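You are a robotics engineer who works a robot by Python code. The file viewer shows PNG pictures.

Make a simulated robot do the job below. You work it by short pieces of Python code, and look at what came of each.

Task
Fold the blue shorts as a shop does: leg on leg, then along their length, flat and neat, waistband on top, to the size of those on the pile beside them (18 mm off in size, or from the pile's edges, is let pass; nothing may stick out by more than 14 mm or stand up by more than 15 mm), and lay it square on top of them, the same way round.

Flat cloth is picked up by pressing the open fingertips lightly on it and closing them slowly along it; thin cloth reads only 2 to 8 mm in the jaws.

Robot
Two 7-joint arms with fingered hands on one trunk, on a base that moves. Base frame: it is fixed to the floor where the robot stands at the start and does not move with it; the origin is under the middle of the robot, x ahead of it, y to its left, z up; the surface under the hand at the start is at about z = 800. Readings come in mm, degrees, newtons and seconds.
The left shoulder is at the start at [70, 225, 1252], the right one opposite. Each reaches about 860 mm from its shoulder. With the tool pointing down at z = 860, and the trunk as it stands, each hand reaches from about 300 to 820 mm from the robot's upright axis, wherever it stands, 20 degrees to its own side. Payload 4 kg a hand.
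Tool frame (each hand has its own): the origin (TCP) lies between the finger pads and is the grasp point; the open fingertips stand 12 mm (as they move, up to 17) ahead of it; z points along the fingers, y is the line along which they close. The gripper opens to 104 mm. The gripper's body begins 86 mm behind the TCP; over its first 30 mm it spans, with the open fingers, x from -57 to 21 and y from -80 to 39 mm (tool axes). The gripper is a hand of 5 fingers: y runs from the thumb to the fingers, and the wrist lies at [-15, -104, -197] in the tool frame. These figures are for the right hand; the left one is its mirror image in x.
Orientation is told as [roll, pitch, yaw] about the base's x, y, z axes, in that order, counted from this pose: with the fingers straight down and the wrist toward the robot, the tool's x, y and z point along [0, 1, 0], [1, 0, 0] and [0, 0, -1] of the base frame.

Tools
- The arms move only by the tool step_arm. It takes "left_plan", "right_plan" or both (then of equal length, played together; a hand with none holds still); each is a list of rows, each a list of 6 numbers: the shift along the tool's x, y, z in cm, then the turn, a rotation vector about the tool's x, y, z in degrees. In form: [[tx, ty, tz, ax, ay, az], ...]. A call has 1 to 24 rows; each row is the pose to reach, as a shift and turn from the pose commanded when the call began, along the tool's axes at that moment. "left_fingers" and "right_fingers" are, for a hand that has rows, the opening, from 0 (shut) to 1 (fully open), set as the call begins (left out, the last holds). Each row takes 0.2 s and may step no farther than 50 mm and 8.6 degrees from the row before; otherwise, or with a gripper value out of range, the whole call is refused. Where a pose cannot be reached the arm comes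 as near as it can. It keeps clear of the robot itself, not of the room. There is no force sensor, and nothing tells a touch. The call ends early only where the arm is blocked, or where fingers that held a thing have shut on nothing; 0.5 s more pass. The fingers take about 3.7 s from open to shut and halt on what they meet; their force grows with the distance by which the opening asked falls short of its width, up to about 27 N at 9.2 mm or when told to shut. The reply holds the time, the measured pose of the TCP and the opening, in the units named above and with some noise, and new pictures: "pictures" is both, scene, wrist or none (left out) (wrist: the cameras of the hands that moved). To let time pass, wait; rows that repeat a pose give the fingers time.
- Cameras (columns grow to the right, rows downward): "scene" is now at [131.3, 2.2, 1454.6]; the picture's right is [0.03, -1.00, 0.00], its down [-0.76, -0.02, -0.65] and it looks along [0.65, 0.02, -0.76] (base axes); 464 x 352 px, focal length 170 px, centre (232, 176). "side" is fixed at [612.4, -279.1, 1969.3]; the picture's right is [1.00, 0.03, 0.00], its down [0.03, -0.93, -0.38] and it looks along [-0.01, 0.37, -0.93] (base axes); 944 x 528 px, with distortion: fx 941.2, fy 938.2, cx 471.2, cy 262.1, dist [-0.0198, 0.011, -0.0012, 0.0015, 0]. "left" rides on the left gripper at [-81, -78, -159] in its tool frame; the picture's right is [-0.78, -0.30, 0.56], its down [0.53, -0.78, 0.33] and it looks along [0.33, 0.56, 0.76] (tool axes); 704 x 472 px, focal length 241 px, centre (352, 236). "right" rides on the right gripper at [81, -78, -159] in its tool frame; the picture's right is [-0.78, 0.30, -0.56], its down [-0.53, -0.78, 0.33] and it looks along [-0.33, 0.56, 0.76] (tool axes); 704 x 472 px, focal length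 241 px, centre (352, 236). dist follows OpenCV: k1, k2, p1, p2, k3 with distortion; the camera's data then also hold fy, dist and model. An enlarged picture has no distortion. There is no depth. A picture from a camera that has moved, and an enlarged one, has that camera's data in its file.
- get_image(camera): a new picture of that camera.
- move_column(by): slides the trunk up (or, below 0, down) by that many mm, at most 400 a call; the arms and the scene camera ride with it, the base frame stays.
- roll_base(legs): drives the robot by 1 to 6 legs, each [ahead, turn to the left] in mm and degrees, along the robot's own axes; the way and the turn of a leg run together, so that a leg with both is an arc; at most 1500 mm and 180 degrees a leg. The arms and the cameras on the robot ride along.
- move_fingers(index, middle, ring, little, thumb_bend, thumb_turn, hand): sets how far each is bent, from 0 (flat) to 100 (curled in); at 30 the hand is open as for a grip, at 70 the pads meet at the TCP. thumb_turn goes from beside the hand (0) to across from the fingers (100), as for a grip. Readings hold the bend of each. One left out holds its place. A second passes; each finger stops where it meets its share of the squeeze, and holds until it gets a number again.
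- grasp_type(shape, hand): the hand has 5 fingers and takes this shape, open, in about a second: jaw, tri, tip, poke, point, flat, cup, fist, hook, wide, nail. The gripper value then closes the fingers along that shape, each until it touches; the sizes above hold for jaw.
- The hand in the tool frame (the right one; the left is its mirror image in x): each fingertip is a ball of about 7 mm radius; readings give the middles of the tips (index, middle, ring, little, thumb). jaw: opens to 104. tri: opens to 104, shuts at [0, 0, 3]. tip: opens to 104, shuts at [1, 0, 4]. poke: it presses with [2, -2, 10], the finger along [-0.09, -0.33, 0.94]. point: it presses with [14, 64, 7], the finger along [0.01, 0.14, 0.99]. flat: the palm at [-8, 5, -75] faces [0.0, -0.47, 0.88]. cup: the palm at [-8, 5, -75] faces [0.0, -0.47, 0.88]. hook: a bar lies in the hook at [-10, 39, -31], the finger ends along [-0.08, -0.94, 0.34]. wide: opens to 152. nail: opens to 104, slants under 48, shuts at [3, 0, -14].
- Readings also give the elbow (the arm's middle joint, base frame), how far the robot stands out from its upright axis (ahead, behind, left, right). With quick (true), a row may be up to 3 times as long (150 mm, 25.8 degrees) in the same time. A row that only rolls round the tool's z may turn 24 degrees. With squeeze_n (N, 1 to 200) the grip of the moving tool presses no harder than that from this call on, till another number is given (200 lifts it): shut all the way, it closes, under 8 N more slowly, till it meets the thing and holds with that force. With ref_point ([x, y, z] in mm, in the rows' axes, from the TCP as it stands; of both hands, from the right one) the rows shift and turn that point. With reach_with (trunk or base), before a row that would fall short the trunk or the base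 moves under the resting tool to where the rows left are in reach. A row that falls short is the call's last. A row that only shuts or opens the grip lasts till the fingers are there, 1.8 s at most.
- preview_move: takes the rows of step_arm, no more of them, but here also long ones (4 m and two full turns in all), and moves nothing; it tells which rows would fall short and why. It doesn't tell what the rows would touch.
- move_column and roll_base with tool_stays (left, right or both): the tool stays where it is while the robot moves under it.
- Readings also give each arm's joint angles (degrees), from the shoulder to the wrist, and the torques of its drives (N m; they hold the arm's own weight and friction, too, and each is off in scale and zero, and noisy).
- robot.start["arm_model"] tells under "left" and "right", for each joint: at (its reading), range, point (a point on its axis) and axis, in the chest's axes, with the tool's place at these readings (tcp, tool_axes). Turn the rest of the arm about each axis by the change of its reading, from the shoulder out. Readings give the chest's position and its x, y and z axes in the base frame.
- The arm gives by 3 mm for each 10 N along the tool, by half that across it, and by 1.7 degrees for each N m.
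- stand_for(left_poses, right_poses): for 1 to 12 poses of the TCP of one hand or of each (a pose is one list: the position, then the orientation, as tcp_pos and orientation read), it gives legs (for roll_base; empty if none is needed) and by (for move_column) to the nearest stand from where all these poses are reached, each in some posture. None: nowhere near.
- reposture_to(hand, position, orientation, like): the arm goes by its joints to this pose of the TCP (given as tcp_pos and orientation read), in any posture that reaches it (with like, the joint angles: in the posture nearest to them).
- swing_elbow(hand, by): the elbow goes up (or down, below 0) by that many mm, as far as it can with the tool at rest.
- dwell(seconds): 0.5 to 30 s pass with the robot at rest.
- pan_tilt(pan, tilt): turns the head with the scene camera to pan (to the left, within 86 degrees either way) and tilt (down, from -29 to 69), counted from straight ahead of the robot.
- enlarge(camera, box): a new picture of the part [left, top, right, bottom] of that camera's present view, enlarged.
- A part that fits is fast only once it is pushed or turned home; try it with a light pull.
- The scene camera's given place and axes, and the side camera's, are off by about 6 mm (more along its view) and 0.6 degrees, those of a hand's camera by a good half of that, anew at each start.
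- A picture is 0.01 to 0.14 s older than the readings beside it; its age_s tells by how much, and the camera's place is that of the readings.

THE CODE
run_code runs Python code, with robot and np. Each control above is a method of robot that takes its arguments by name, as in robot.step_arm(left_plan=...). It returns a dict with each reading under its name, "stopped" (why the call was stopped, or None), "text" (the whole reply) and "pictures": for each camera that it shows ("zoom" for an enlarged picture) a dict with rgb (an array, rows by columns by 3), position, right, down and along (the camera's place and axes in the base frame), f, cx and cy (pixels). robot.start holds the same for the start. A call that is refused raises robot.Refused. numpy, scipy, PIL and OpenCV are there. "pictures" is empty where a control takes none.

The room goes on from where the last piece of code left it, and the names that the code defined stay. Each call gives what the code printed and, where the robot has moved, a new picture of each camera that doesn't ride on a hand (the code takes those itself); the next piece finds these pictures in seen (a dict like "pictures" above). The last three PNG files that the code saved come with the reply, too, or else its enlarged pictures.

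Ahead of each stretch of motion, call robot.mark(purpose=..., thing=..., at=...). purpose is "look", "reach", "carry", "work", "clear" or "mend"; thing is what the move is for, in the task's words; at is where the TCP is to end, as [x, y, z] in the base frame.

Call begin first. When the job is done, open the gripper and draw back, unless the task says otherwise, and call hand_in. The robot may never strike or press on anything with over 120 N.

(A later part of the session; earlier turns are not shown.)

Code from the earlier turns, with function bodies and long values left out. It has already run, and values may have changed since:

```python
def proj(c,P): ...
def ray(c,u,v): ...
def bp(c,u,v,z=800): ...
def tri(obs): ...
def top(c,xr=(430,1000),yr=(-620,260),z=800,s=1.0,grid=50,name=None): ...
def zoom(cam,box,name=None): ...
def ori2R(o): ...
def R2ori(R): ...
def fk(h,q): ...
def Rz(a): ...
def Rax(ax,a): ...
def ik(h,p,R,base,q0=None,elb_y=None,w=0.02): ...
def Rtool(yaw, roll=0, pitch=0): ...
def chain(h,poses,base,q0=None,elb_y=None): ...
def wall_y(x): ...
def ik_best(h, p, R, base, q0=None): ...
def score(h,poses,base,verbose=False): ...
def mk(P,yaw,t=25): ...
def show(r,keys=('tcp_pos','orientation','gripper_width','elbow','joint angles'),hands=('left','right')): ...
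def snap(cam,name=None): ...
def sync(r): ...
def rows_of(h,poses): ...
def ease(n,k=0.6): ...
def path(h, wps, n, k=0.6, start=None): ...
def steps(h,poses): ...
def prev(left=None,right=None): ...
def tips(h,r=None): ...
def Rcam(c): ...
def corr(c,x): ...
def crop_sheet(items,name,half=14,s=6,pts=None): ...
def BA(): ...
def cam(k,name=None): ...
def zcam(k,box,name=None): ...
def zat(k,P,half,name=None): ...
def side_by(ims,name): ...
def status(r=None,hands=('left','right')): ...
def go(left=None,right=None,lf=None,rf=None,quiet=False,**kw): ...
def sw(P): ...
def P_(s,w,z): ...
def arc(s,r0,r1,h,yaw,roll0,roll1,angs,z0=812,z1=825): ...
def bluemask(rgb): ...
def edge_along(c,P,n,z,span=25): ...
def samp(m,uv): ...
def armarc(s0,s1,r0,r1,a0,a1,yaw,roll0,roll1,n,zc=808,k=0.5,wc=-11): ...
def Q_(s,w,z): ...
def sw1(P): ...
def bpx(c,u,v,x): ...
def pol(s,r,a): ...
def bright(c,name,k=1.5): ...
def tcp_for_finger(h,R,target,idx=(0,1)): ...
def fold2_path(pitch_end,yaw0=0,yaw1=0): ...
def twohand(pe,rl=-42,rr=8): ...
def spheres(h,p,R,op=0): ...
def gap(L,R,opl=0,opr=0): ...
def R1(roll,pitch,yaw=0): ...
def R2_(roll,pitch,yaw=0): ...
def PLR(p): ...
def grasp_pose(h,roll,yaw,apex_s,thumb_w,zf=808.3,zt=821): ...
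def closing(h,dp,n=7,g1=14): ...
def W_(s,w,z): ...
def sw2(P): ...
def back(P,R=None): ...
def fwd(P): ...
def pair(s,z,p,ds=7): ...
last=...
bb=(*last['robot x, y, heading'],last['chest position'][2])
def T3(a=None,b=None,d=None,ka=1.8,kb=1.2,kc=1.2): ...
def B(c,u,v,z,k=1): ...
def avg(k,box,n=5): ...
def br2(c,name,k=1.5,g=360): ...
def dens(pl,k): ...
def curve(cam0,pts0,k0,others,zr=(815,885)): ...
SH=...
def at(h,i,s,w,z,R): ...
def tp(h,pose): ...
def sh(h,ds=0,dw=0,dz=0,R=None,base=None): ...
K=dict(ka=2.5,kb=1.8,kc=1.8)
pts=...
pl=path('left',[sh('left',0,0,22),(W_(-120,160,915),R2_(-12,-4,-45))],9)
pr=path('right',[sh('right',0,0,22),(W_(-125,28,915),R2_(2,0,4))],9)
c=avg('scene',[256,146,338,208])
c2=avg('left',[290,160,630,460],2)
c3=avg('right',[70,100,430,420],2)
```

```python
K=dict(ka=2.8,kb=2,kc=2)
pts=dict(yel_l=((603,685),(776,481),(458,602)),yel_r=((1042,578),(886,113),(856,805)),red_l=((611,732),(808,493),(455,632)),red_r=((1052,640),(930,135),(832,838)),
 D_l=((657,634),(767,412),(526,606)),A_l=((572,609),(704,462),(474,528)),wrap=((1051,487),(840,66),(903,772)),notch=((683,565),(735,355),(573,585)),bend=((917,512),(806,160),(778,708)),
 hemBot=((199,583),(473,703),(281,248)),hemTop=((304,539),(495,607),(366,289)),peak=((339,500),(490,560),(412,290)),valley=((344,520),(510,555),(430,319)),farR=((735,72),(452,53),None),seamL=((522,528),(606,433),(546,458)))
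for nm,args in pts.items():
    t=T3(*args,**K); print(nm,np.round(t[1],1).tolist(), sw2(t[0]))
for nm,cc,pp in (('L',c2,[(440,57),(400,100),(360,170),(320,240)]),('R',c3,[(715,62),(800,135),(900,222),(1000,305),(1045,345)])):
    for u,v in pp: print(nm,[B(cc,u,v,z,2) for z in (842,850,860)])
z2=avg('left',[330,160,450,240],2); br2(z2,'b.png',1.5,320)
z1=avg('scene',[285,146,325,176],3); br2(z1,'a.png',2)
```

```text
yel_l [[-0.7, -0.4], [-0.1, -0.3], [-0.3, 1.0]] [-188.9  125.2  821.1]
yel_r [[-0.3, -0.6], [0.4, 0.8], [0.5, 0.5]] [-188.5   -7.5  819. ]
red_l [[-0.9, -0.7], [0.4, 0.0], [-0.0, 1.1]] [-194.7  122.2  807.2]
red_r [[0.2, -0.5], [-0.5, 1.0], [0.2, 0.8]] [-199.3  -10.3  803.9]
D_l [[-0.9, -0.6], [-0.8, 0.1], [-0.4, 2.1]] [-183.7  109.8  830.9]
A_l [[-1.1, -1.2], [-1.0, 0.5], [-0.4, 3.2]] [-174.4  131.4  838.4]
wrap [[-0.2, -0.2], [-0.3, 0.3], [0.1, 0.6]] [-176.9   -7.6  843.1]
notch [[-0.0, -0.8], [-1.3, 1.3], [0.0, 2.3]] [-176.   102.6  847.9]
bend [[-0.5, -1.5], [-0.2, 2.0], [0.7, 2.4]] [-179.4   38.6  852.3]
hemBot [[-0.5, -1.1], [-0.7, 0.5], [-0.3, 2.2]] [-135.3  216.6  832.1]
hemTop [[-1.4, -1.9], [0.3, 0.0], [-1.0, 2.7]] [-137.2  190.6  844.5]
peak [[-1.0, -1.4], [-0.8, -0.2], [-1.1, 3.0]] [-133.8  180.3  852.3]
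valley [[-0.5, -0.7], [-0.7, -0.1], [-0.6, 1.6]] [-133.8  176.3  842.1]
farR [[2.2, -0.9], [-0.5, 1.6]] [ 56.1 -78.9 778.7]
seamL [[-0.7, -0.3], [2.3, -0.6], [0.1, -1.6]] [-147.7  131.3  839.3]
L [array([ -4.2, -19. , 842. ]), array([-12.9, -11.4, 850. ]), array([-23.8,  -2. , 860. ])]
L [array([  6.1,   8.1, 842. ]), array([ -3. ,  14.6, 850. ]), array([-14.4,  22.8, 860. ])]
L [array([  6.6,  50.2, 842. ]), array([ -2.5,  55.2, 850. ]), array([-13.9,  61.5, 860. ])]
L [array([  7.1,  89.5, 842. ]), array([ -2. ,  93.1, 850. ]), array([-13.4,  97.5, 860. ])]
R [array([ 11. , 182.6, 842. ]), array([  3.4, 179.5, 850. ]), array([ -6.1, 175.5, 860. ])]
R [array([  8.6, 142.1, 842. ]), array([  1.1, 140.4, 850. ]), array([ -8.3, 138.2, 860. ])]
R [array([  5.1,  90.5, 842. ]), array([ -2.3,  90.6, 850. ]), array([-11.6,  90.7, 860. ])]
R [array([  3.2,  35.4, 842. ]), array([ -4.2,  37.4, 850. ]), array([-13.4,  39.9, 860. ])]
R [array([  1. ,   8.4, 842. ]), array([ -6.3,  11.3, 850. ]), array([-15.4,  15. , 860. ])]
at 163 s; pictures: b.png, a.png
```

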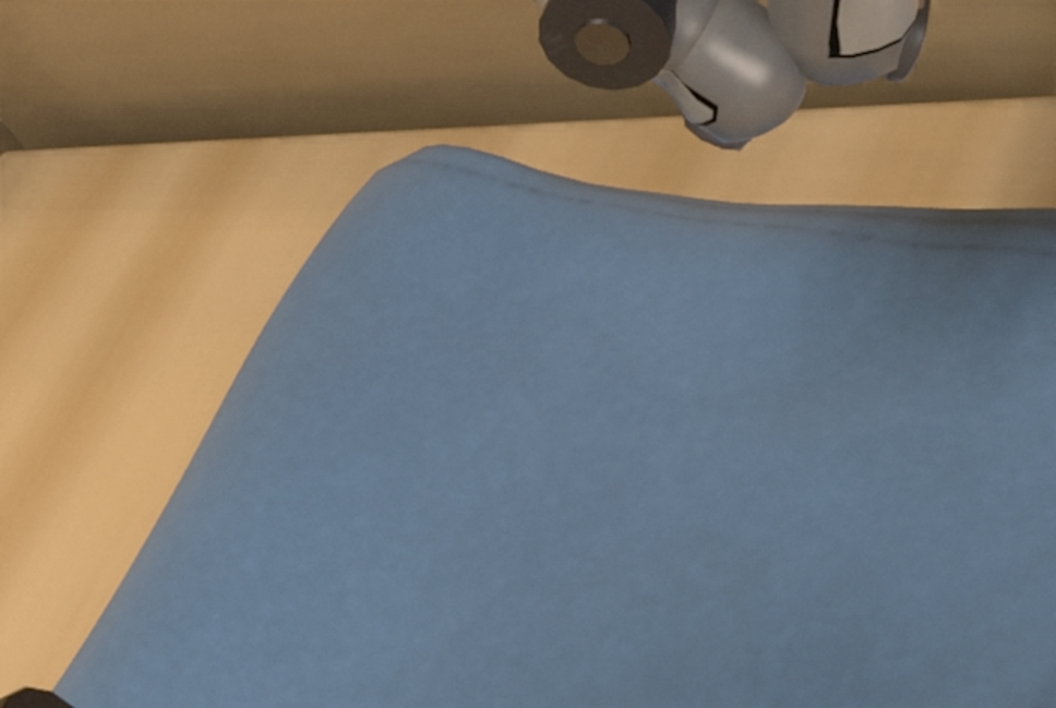

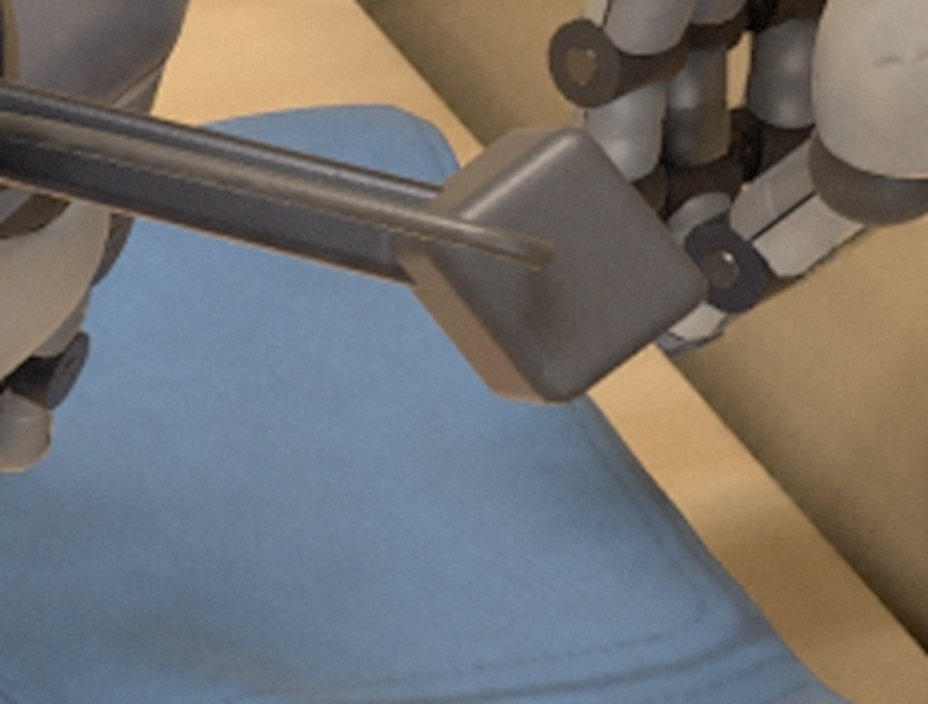

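```python
def ftl(op): g=op/2+7; return np.array([[-7,g-0.5,4.3],[11.5,g+0.5,3.6],[28,g+0.7,0.8],[43,g+2,-12.3],[0,-g,2.7]])
SH['right']=np.array(last['right_fingertips']); print(SH['right'])
RL=R2_(-7,-4,-80)
def Lth(s,w,z,op): return (W_(s,w,z)-RL@ftl(op)[4],RL)
def Lt(pose,op): return np.round([sw2(pose[0]+pose[1]@t) for t in ftl(op)],1)
RRr=R2_(0,-3,4)
Lw=[Lth(-119,185,880,15),Lth(-119,185,856,15),Lth(-119,187,830,15)]
Rw=[at('right',1,-45,10,893,RRr),at('right',1,-21,8,872,RRr),at('right',1,-19,8,851,RRr)]
pl=path('left',Lw,15); pr=path('right',Rw,15)
print([gap(a,b,15,0)[0] for a,b in zip(pl,pr)]); prev(pl,pr); print(Lt(pl[-1],15)); print(tp('right',pr[-1]))
qL=np.array(last['left_joint angles']); qR=np.array(last['right_joint angles'])
for h,p_,q_ in (('left',pl[-1],qL),('right',pr[-1],qR)):
    q,e,pts=ik(h,*p_,bb,q_); print(q.round(),round(e,1),pts[3:].round().tolist())
```

```text
[[  5.5   6.7   4. ]
 [-11.3   2.9   4.4]
 [-28.    4.    0. ]
 [-43.4   5.6 -12. ]
 [ -0.4  -3.1   2.1]]
[52, 58, 65, 74, 70, 66, 62, 59, 57, 55, 54, 58, 64, 69, 72]
L steps (np.float64(16.2), np.float64(3.9))
R steps (np.float64(12.3), np.float64(0.5))
every row is in reach
left fingertips at the last pose, as now bent (base frame): [[765.0, -284.0, 831.0], [784.0, -282.0, 832.0], [799.0, -279.0, 837.0], [813.0, -276.0, 849.0], [773.0, -276.0, 833.0]]
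right fingertips at the last pose, as now bent (base frame): [[881.0, -423.0, 852.0], [879.0, -440.0, 851.0], [882.0, -457.0, 856.0], [886.0, -471.0, 868.0], [872.0, -430.0, 853.0]]
[[-121.1  157.7  831.8]
 [-102.8  160.   833.5]
 [ -86.7  163.   837.1]
 [ -72.6  165.9  851. ]
 [-119.   187.   830. ]]
[[-16.4  25.  851.5]
 [-19.    8.  851. ]
 [-17.   -8.6 855.5]
 [-14.9 -23.8 867.6]
 [-25.9  18.5 852.9]]
[ 68.   0. -82.  60.  67. -41.  -4.] 0.0 [[642.0, 136.0, 1048.0], [687.0, 47.0, 1033.0], [747.0, -154.0, 1017.0], [758.0, -191.0, 978.0]]
[ 56.  25. -30.  51.  51. -60. -19.] 0.0 [[460.0, -398.0, 1016.0], [557.0, -426.0, 1016.0], [763.0, -459.0, 1047.0], [798.0, -454.0, 1005.0]]
at 163 s; pictures: scene, side
```

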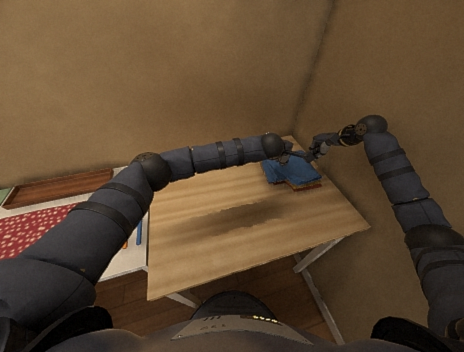

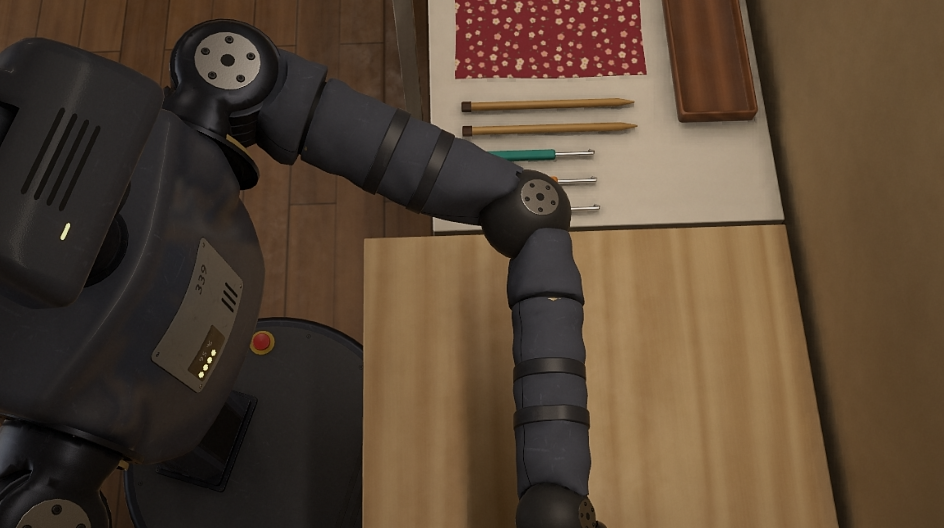

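```python
robot.mark(purpose='work',thing='blue shorts (smooth hem and corner)',at=[float(v) for v in pl[-1][0]])
r=go(pl,pr,lf=0.145)
print(np.round([sw2(t) for t in tips('left')],1)); print(np.round([sw2(t) for t in tips('right')],1))
c=avg('scene',[250,146,332,208]); br2(c,'a.png',2.8)
c2=avg('left',[260,200,460,380],2); br2(c2,'b.png',1.8,320)
c3=cam('right'); bright(c3,'c.png',1.8)
```

```text
left tcp [770.6, -281.1, 843.9] err [-1.   0.4  9.3] [-0.2 -0.1 -0.2] w 14.6 elbow [653.0, 137.0, 1072.0] q [72.3, 1.1, -89.0, 61.6, 72.2, -37.5, -1.3]
right tcp [874.8, -429.1, 855.4] err [-0.1  0.3  0.2] [ 0.  -0.1  0.2] w 0.0 elbow [461.0, -400.0, 1014.0] q [55.5, 25.2, -29.6, 51.6, 50.9, -60.4, -19.3]
[[-121.6  160.   842.6]
 [-104.5  163.1  842.6]
 [ -88.4  170.1  846.6]
 [ -74.4  171.7  859.9]
 [-119.   183.6  842. ]]
[[-16.4  26.5 852.1]
 [-20.2   7.2 851.9]
 [-21.2  -8.3 855.5]
 [-18.7 -23.4 867.4]
 [-21.4  18.9 854.1]]
at 167 s; pictures: scene, side, a.png, b.png, c.png
```

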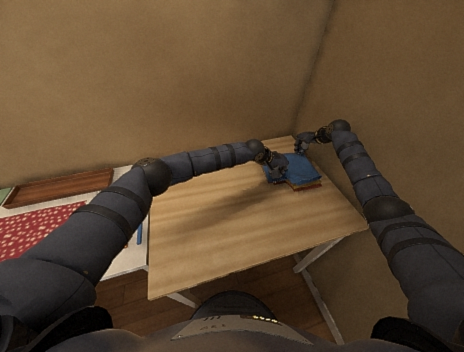

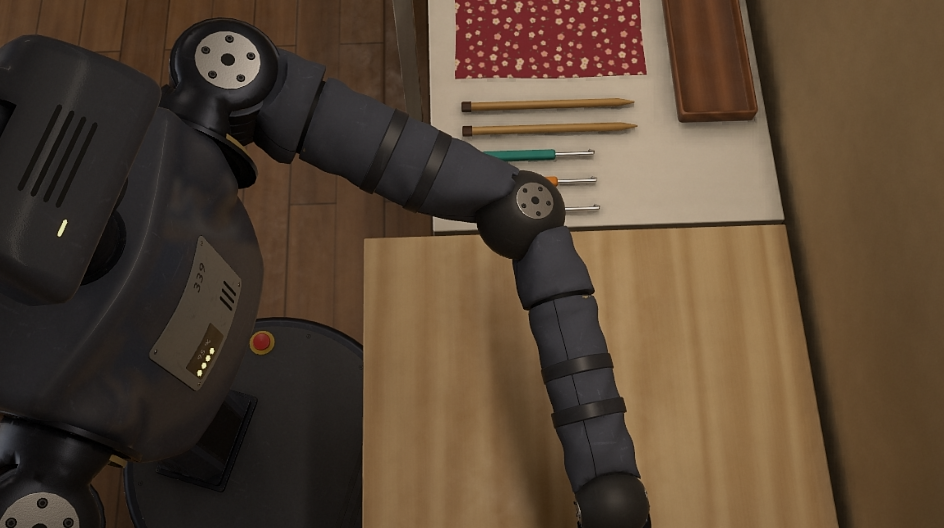

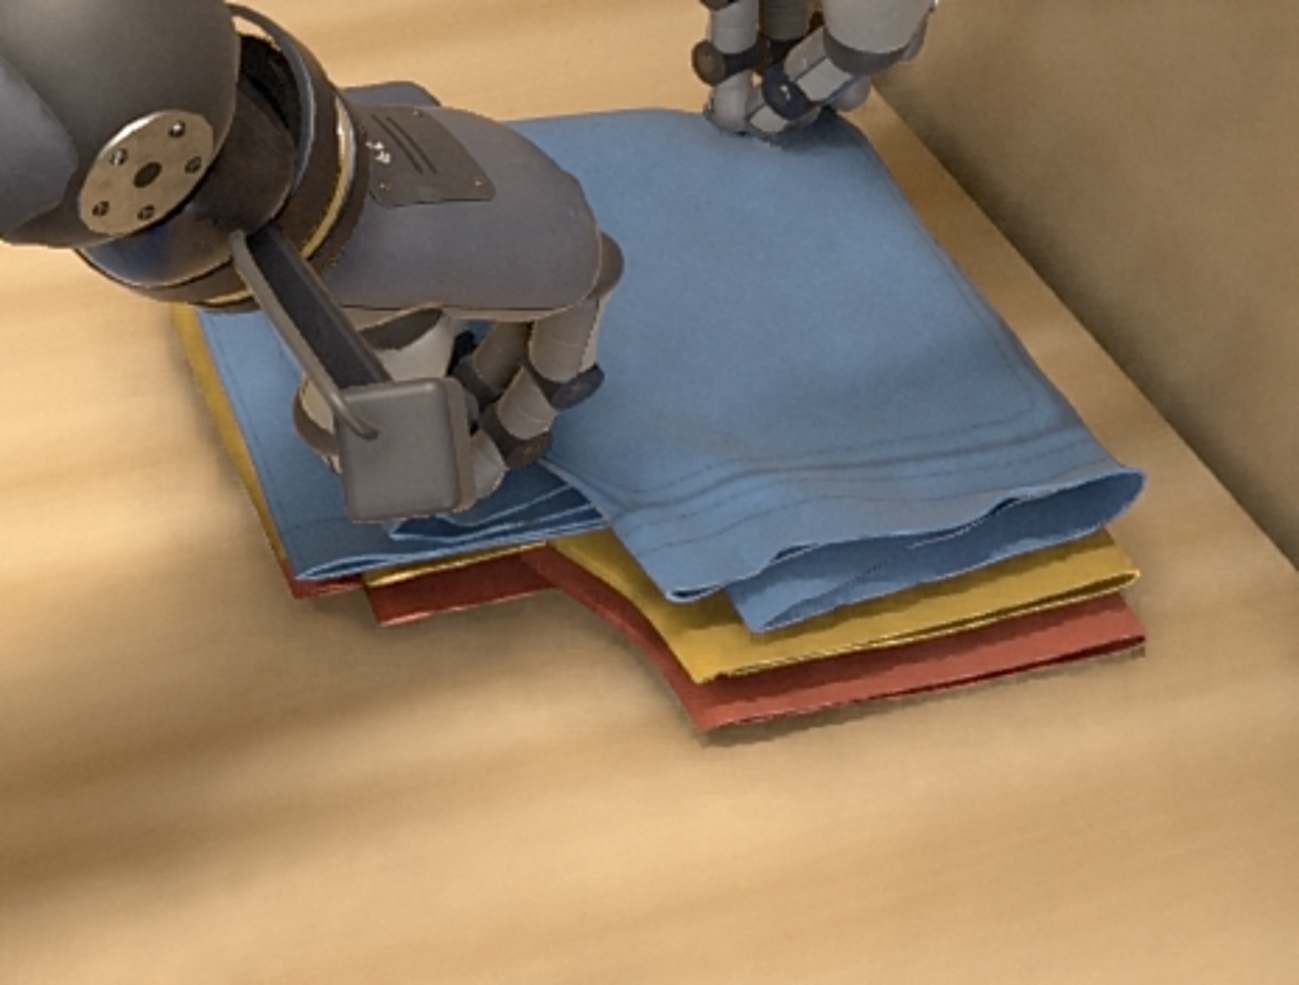

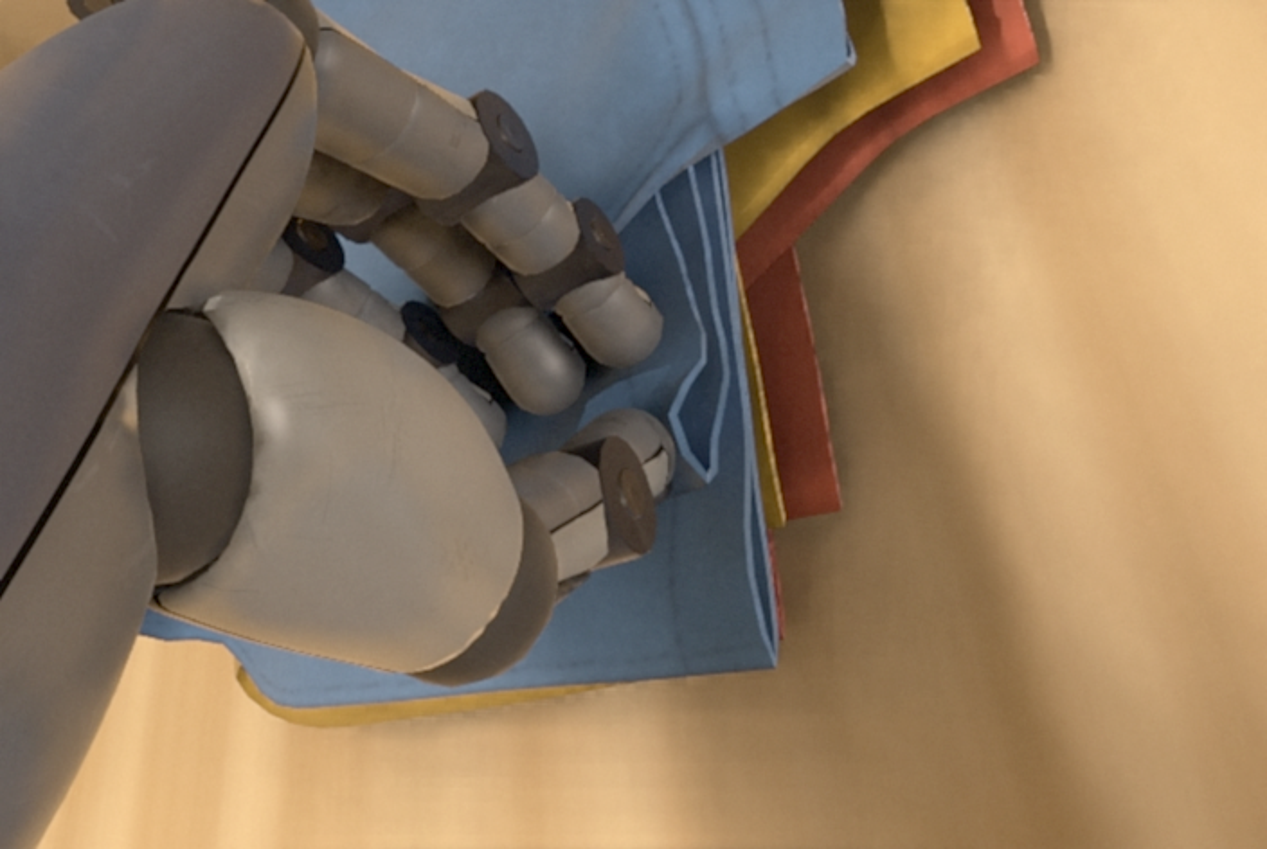

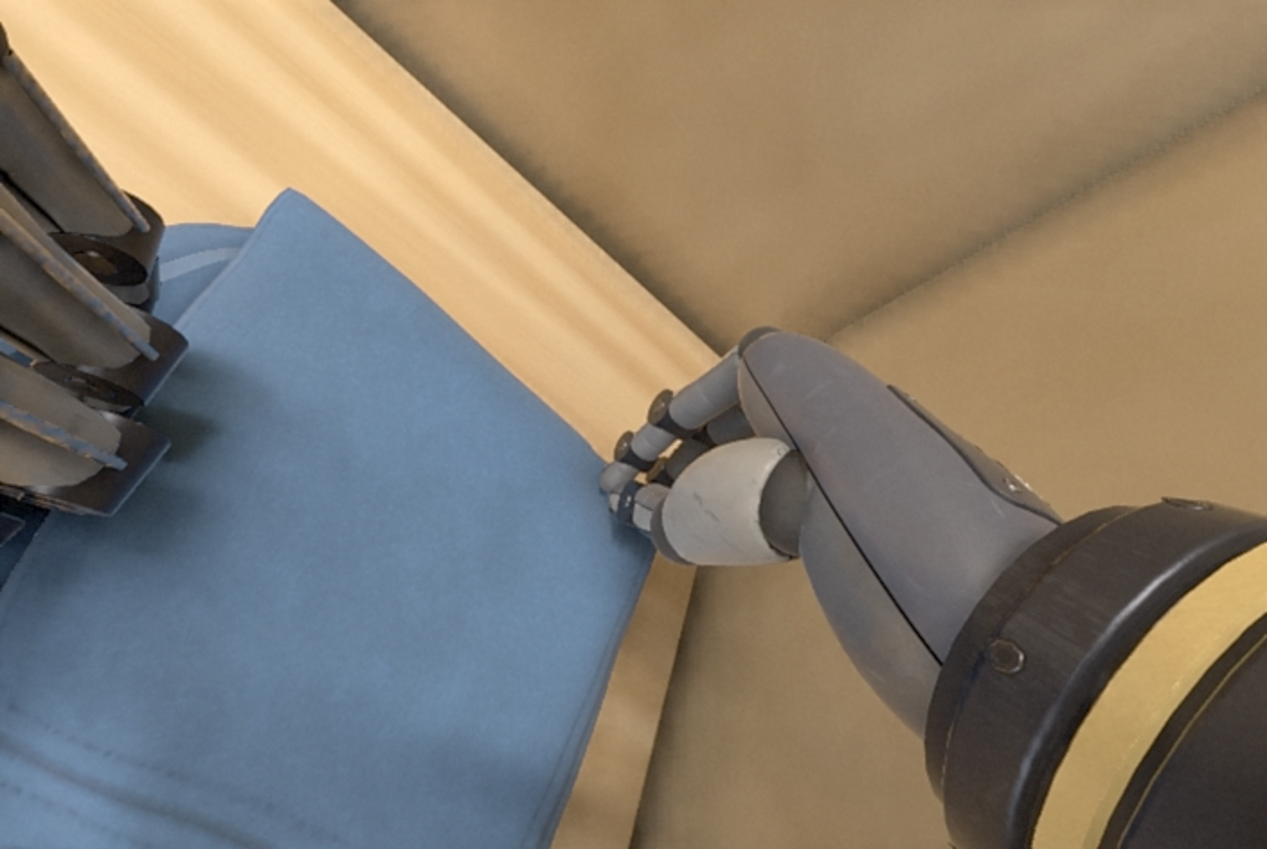

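```python
robot.mark(purpose='work',thing='blue shorts (smooth hem and corner)',at=[float(v) for v in sh('left',0,2,10)[0]])
pl=path('left',[sh('left',0,0,9.5)],2); pr=path('right',[sh('right',0,0,-3.5)],2)
r=go(pl,pr)
print(np.round([sw2(t) for t in tips('left')],1))
pl=path('left',[sh('left',0,2,0)],5); r=go(pl,None,lf=0.30)
print(np.round([sw2(t) for t in tips('left')],1)); print(np.round([sw2(t) for t in tips('right')],1))
c=avg('scene',[250,146,332,208]); br2(c,'a.png',2.8)
c2=avg('left',[260,200,460,380],2); br2(c2,'b.png',1.8,320)
```

```text
left tcp [770.7, -282.4, 845.9] err [-0.9 -0.9  1.8] [-0.1 -0.1 -0.3] w 11.8 elbow [653.0, 138.0, 1073.0] q [72.6, 1.2, -88.8, 62.1, 72.1, -38.0, -0.9]
right tcp [875.9, -430.4, 852.6] err [ 1.  -1.   0.9] [ 0.1 -0.1  0.2] w 0.0 elbow [461.0, -400.0, 1014.0] q [55.4, 25.1, -29.5, 51.4, 50.9, -60.1, -19.5]
[[-120.8  157.8  843.2]
 [-104.3  160.6  844.2]
 [ -89.1  169.2  848.5]
 [ -74.3  170.4  860.6]
 [-119.3  182.8  841.9]]
left tcp [770.5, -281.2, 847.5] err [-0.9 -1.7  3.4] [-0.1  0.  -0.3] w 31.3 elbow [654.0, 139.0, 1074.0] q [72.7, 1.5, -88.8, 62.5, 72.1, -38.1, -0.8]
[[-120.3  150.3  846.6]
 [-103.2  153.7  847.3]
 [ -86.3  156.4  851.5]
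 [ -73.5  157.6  865. ]
 [-121.2  194.9  841.1]]
[[-15.5  25.4 849. ]
 [-19.3   6.5 848.3]
 [-20.3  -9.3 852.3]
 [-17.8 -24.5 864.3]
 [-20.5  17.8 851. ]]
at 170 s; pictures: scene, side, a.png, b.png
```

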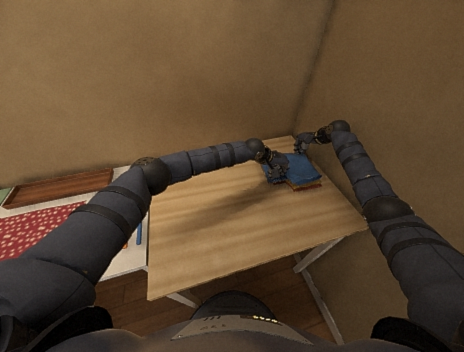

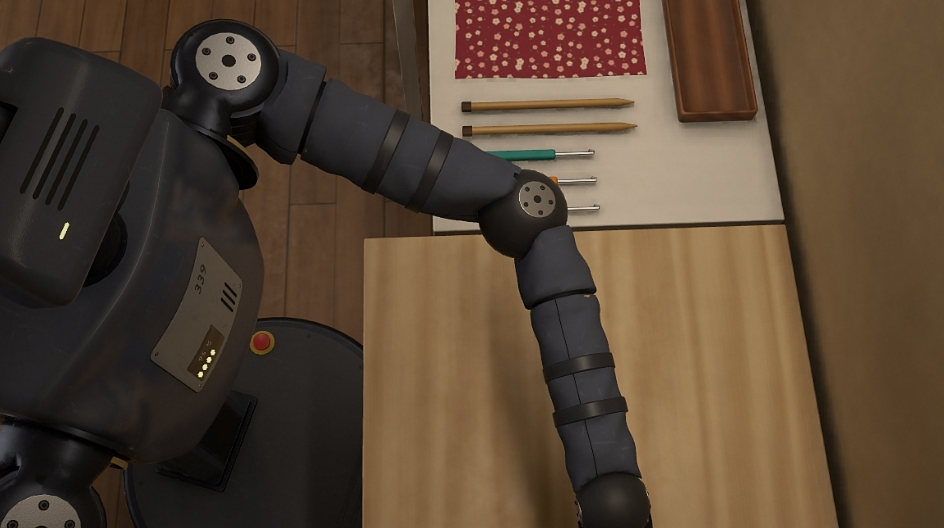

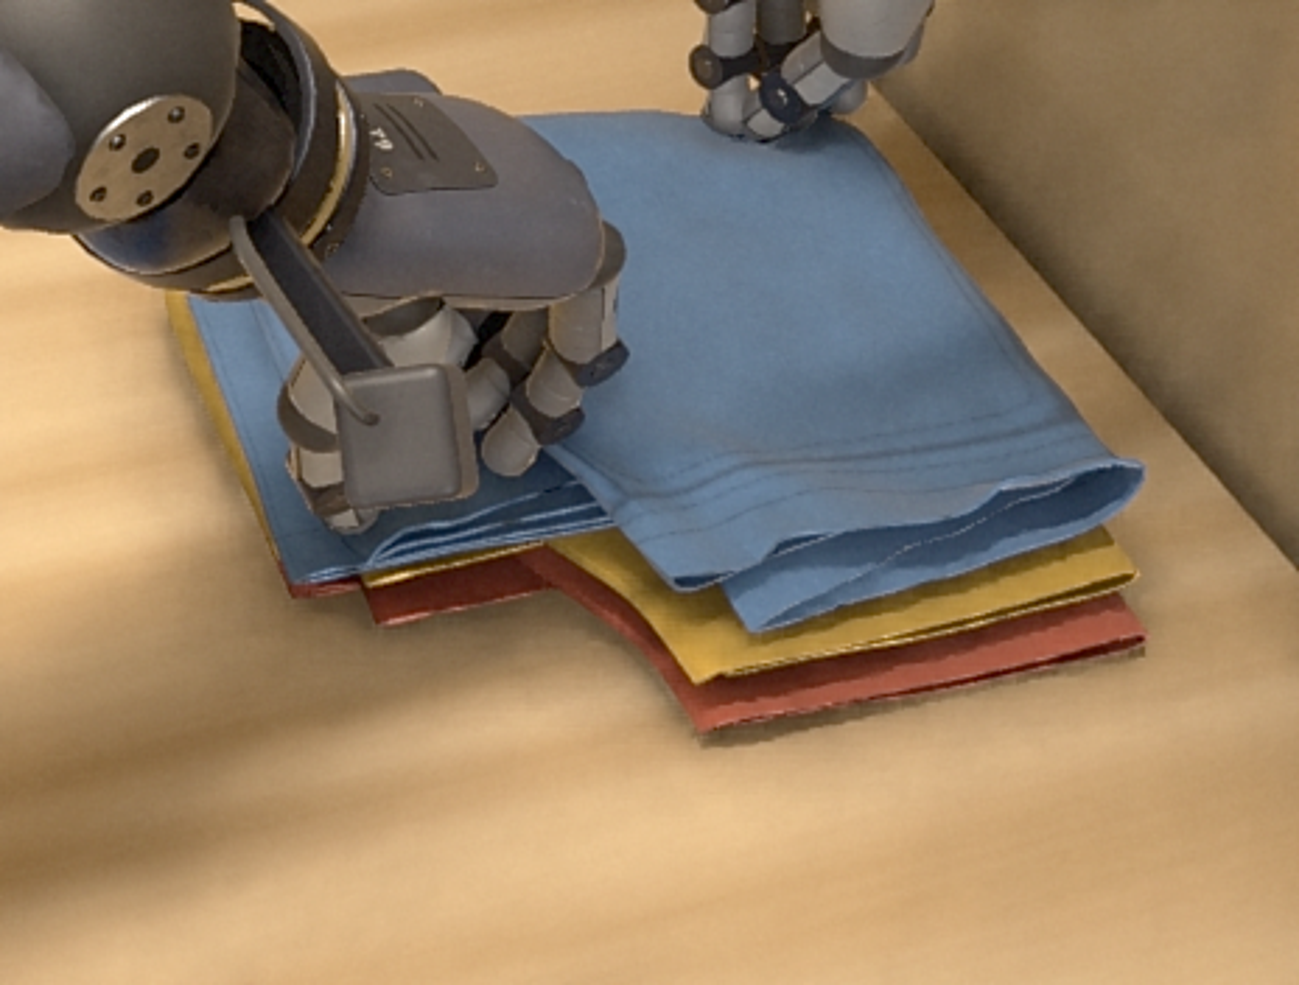

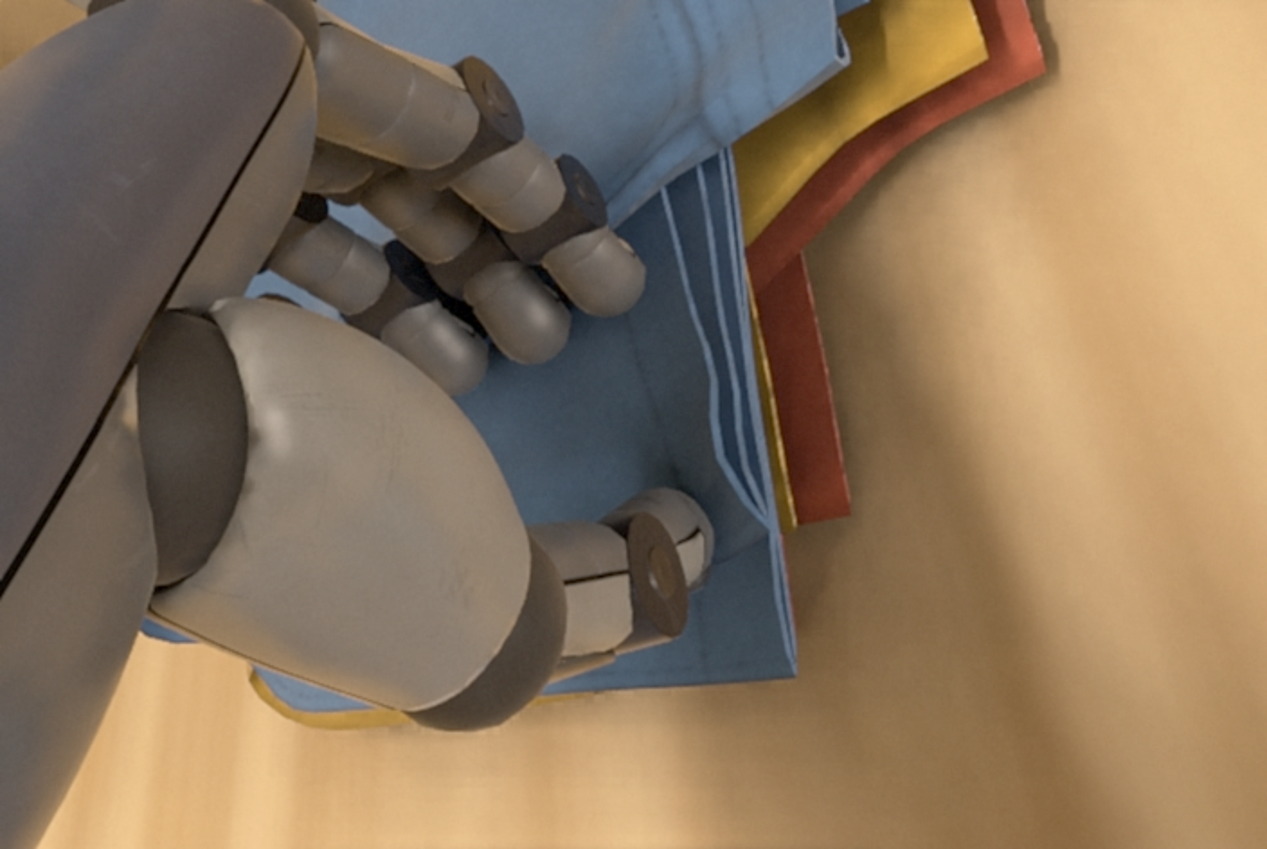

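```python
pl=path('left',[sh('left',0,0,22),(W_(-110,215,925),R2_(-8,-4,-55))],9); pr=path('right',[sh('right',0,0,22),(W_(-75,30,935),R2_(2,-2,4))],9)
print([gap(a,b,31,0)[0] for a,b in zip(pl,pr)])
robot.mark(purpose='clear',thing='blue shorts',at=[float(v) for v in pl[-1][0]])
r=go(pl,pr)
c=avg('scene',[254,144,336,206]); br2(c,'a.png',2.8)
c2=avg('left',[270,130,610,430],2); br2(c2,'b.png',2,320)
c3=avg('right',[60,170,440,460],2); br2(c3,'c.png',2,320)
```

```text
[61, 59, 60, 63, 68, 78, 89, 99, 107]
left tcp [776.1, -239.9, 925.0] err [ 0.4 -0.6  0. ] [ 0.2  0.  -0.1] w 31.3 elbow [673.0, 185.0, 1112.0] q [79.2, 10.0, -87.6, 83.1, 49.4, -52.9, 46.1]
right tcp [822.6, -422.0, 934.7] err [ 0.3 -0.2 -0.3] [-0.1 -0.2  0.1] w 0.0 elbow [425.0, -436.0, 1016.0] q [52.5, 33.7, -26.3, 74.0, 52.8, -74.9, -7.9]
at 173 s; pictures: scene, side, a.png, b.png, c.png
```

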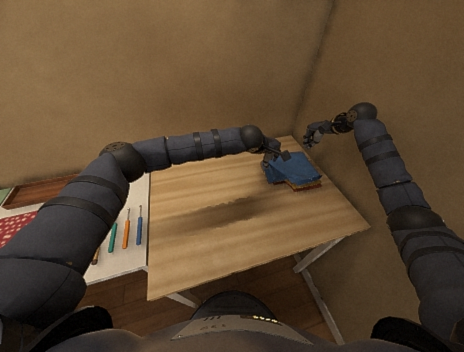

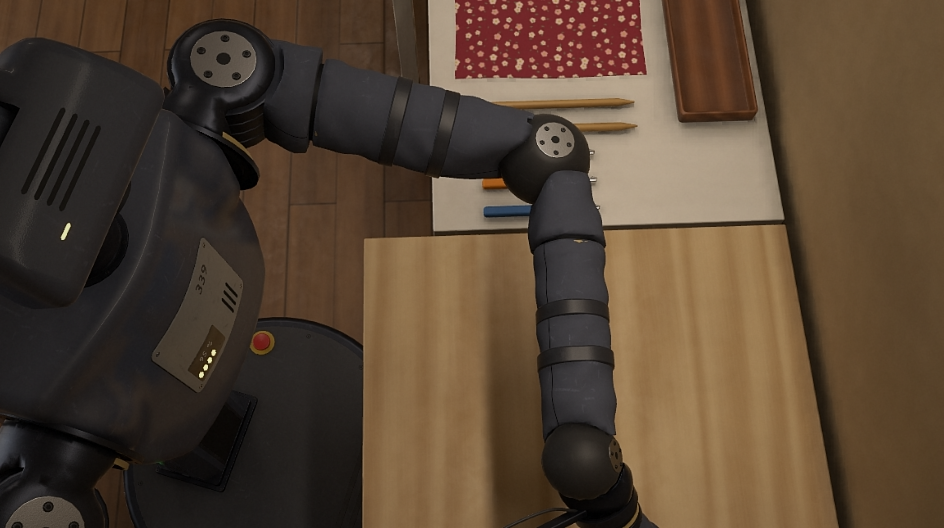

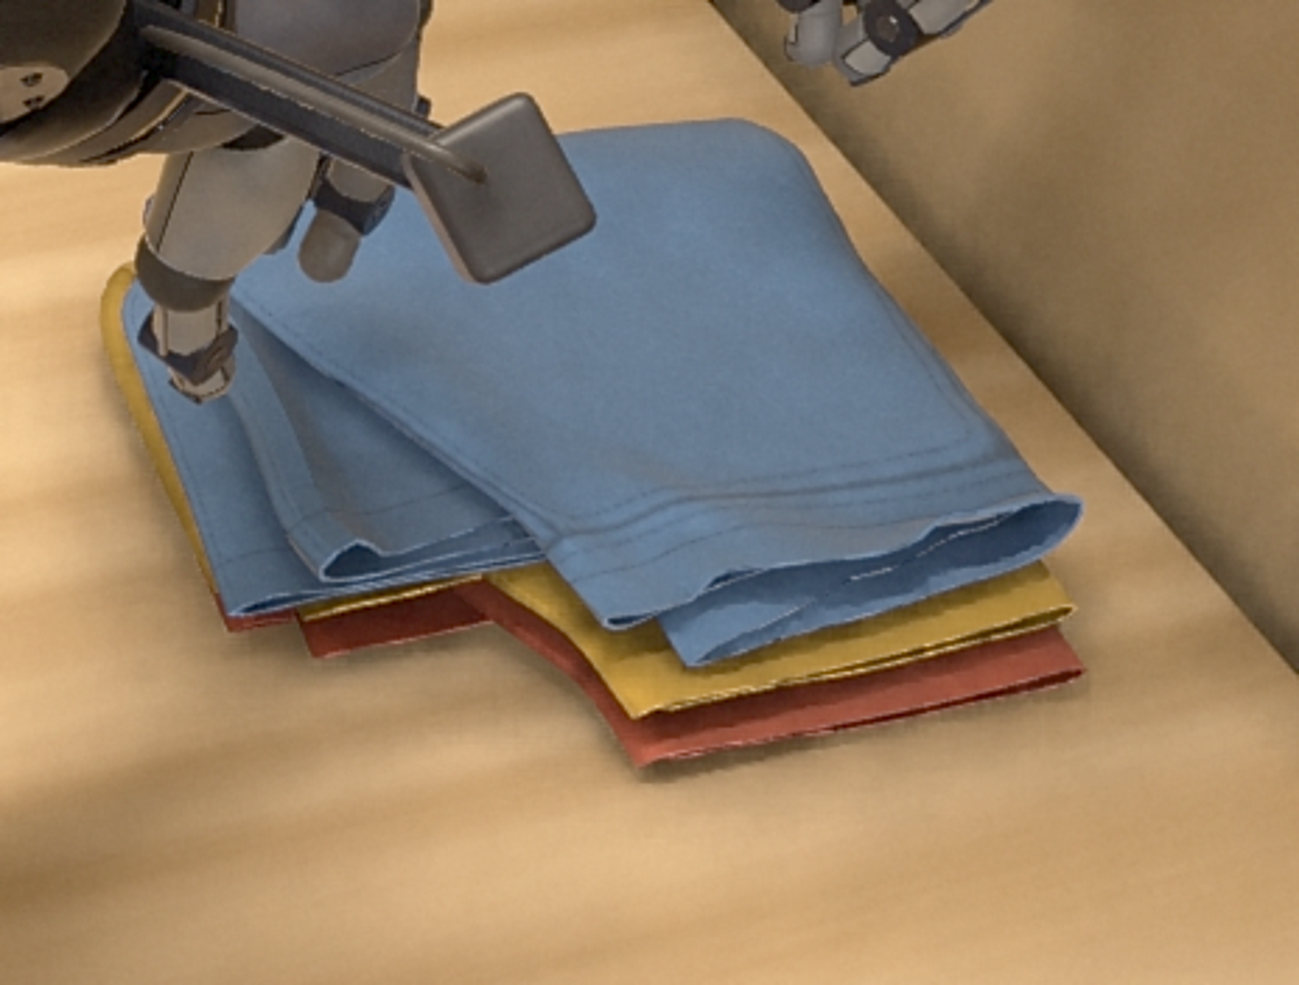

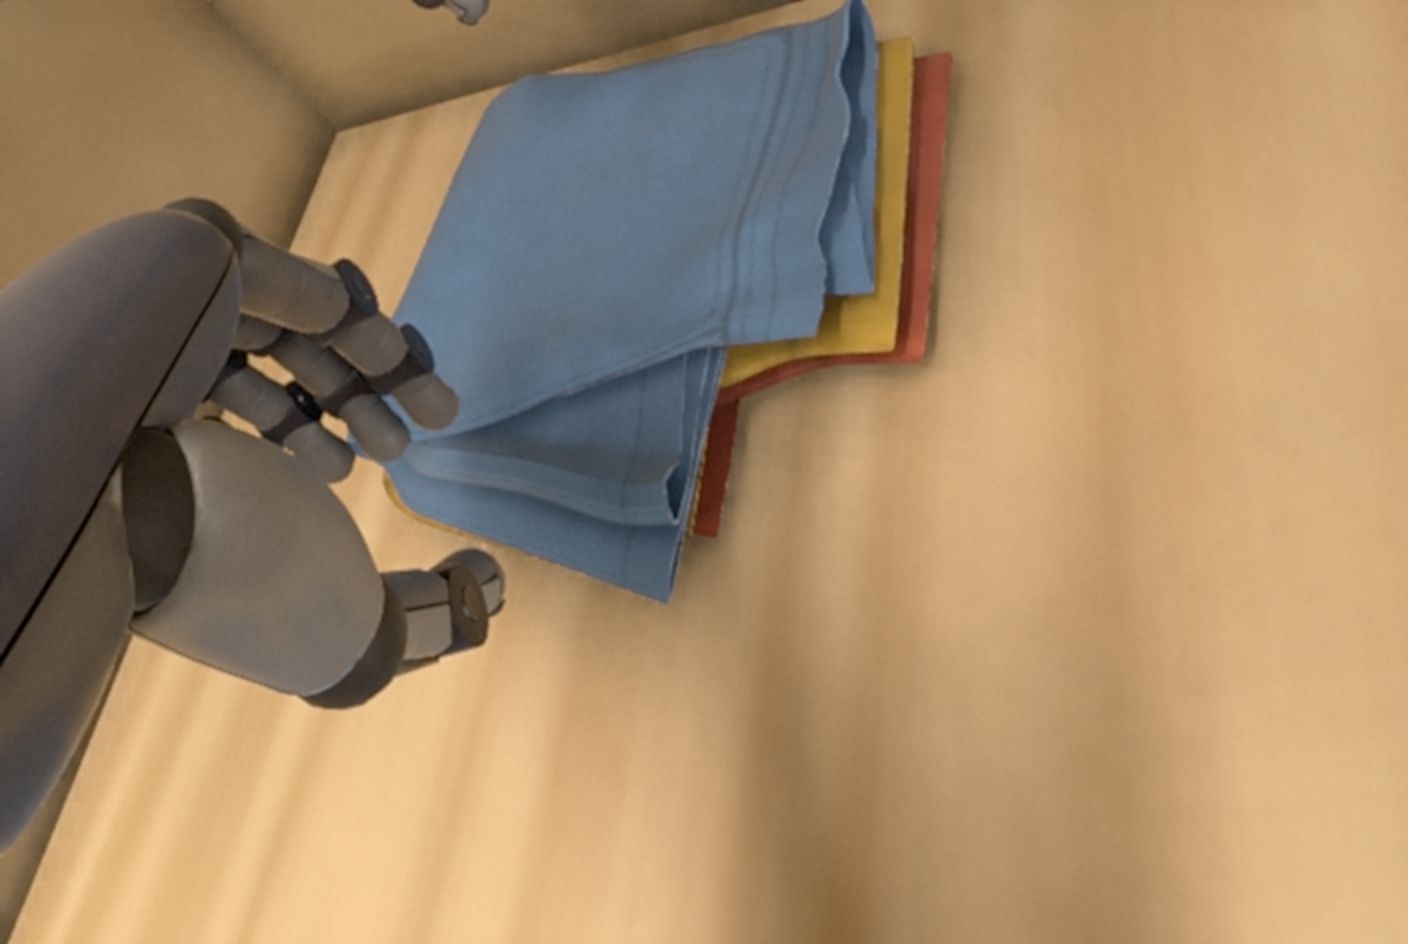

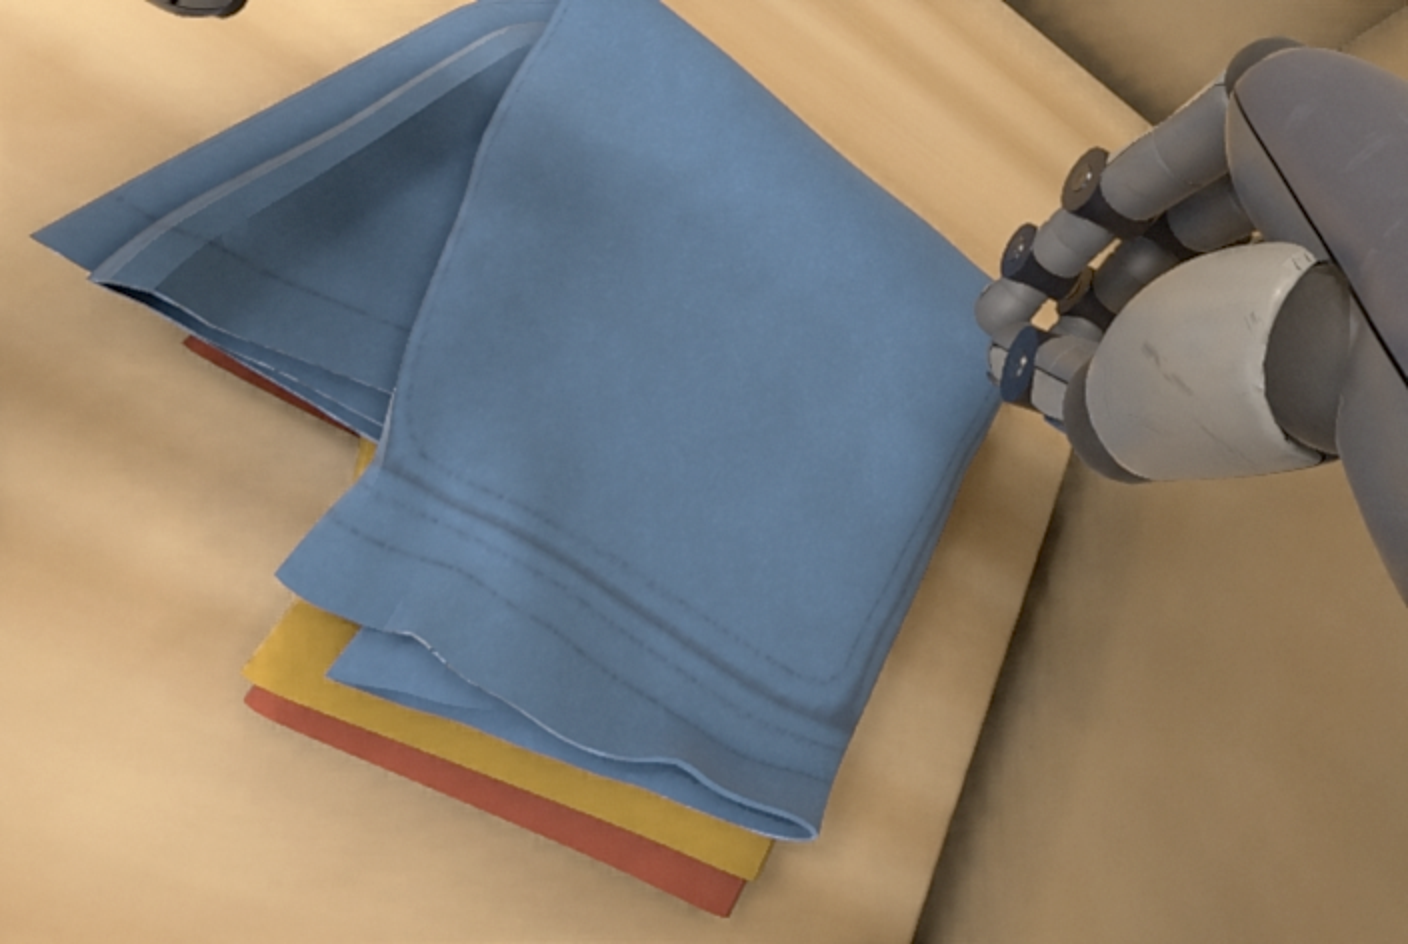

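```python
K=dict(ka=2.8,kb=2,kc=2)
pts=dict(yel_l=((636,716),(894,351),(243,675)),yel_r=((1076,608),(910,37),(752,881)),red_l=((644,766),(923,361),(244,700)),red_r=((1085,672),(951,53),(728,917)),
 D_l=((693,665),(873,293),(325,678)),A_l=((607,627),(816,336),(275,574)),wrap=((1082,503),(857,0),(819,836)),notch=((719,573),(820,245),(415,634)),bend=((944,522),(838,85),(678,762)),
 hemBot=((229,614),(668,601),(31,236)),hemTop=((322,579),(676,523),(88,278)),peak=((360,541),(666,483),(155,289)),valley=((382,554),(680,457),(215,327)),seamL=((553,548),(722,340),(382,466)),redhem=((313,657),(717,535),(183,343)))
for nm,args in pts.items():
    t=T3(*args,**K); print(nm,np.round(t[1],1).tolist(), sw2(t[0]))
for nm,cc,pp in (('L',c2,[(525,77),(495,103),(460,165),(425,250),(395,315),(348,445),(600,72),(720,45)]),('R',c3,[(665,3),(760,83),(860,172),(985,278),(995,410),(940,520),(880,670)])):
    for u,v in pp: print(nm,(u,v),[B(cc,u,v,z,2).tolist() for z in (840,848,856)])
print('scene',[[B(c,u,v,z,2.8).tolist() for z in (848,856)] for u,v in ((740,118),(795,150),(600,130))])
print('yellow left',[[B(c2,u,v,z,2).tolist() for z in (822,828)] for u,v in ((383,478),(400,507))])
z3=avg('right',[120,110,300,230],2); br2(z3,'c.png',1.5,320)
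z2=avg('left',[330,120,510,240],2); br2(z2,'b.png',1.5,320)
```

```text
yel_l [[-0.8, 0.3], [1.0, -1.3], [0.3, -1.2]] [-189.1  125.3  821.2]
yel_r [[-0.9, -1.0], [2.4, -0.2], [1.2, -1.3]] [-189.3   -5.5  822.3]
red_l [[-1.3, -0.5], [1.0, -0.4], [0.6, 0.7]] [-195.1  122.4  806.9]
red_r [[0.1, -0.7], [1.4, 0.1], [0.4, -1.2]] [-199.8   -9.3  805.5]
D_l [[-1.9, -0.2], [0.9, -1.1], [0.5, 1.0]] [-184.1  110.1  831.8]
A_l [[-2.1, -1.4], [1.2, 0.0], [0.7, 2.8]] [-171.4  130.5  840.7]
wrap [[-0.4, 0.7], [0.4, -1.4], [-0.0, -1.7]] [-174.3   -7.5  845.9]
notch [[-2.3, 1.0], [-0.7, -2.3], [-0.5, 1.5]] [-170.7  100.5  848.9]
bend [[-1.7, 1.0], [0.7, -2.1], [0.6, -1.1]] [-171.9   34.9  849.1]
hemBot [[-0.4, -0.9], [0.1, 0.7], [0.1, 1.8]] [-134.8  217.   831.9]
hemTop [[-1.7, -2.3], [0.5, 0.9], [-0.2, 4.6]] [-139.5  196.3  846.4]
peak [[-1.7, -0.7], [-0.5, -0.8], [-1.2, 3.1]] [-136.   185.2  852.3]
valley [[0.4, -0.8], [-0.4, 1.5], [0.2, 1.6]] [-135.5  175.   843.2]
seamL [[-1.4, -0.8], [2.9, -0.9], [1.2, -1.7]] [-143.7  130.3  840.1]
redhem [[-0.0, -0.7], [-0.0, 0.9], [0.3, 1.3]] [-137.7  189.   806.7]
L (525, 77) [[-22.2, -22.3, 840.0], [-29.5, -12.8, 848.0], [-36.7, -3.3, 856.0]]
L (495, 103) [[-7.5, -9.3, 840.0], [-15.3, -0.3, 848.0], [-23.0, 8.8, 856.0]]
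L (460, 165) [[2.7, 28.3, 840.0], [-5.4, 36.1, 848.0], [-13.5, 43.8, 856.0]]
L (425, 250) [[7.4, 78.7, 840.0], [-0.8, 84.7, 848.0], [-9.1, 90.7, 856.0]]
L (395, 315) [[12.9, 114.5, 840.0], [4.4, 119.2, 848.0], [-4.0, 123.9, 856.0]]
L (348, 445) [[14.9, 180.1, 840.0], [6.3, 182.6, 848.0], [-2.2, 185.0, 856.0]]
L (600, 72) [[-66.5, -11.4, 840.0], [-72.2, -2.2, 848.0], [-77.9, 6.9, 856.0]]
L (720, 45) [[-122.2, -8.3, 840.0], [-126.0, 0.7, 848.0], [-129.7, 9.7, 856.0]]
R (665, 3) [[12.5, 163.0, 840.0], [6.8, 160.9, 848.0], [1.2, 158.7, 856.0]]
R (760, 83) [[8.5, 122.5, 840.0], [3.0, 121.7, 848.0], [-2.6, 120.8, 856.0]]
R (860, 172) [[2.3, 76.0, 840.0], [-3.0, 76.7, 848.0], [-8.4, 77.3, 856.0]]
R (985, 278) [[-4.1, 14.5, 840.0], [-9.2, 17.1, 848.0], [-14.4, 19.8, 856.0]]
R (995, 410) [[-47.7, -10.5, 840.0], [-51.4, -7.1, 848.0], [-55.1, -3.6, 856.0]]
R (940, 520) [[-90.5, -7.4, 840.0], [-92.8, -4.0, 848.0], [-95.1, -0.7, 856.0]]
R (880, 670) [[-135.6, -8.2, 840.0], [-136.5, -4.9, 848.0], [-137.4, -1.5, 856.0]]
scene [[[-13.4, -1.3, 848.0], [-20.9, 5.8, 856.0]], [[-30.8, -9.4, 848.0], [-38.1, -2.1, 856.0]], [[-6.4, 41.7, 848.0], [-14.1, 48.3, 856.0]]]
yellow left [[[5.4, 188.2, 822.0], [-0.3, 189.7, 828.0]], [[-9.3, 199.7, 822.0], [-14.7, 200.9, 828.0]]]
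at 173 s; pictures: c.png, b.png
```

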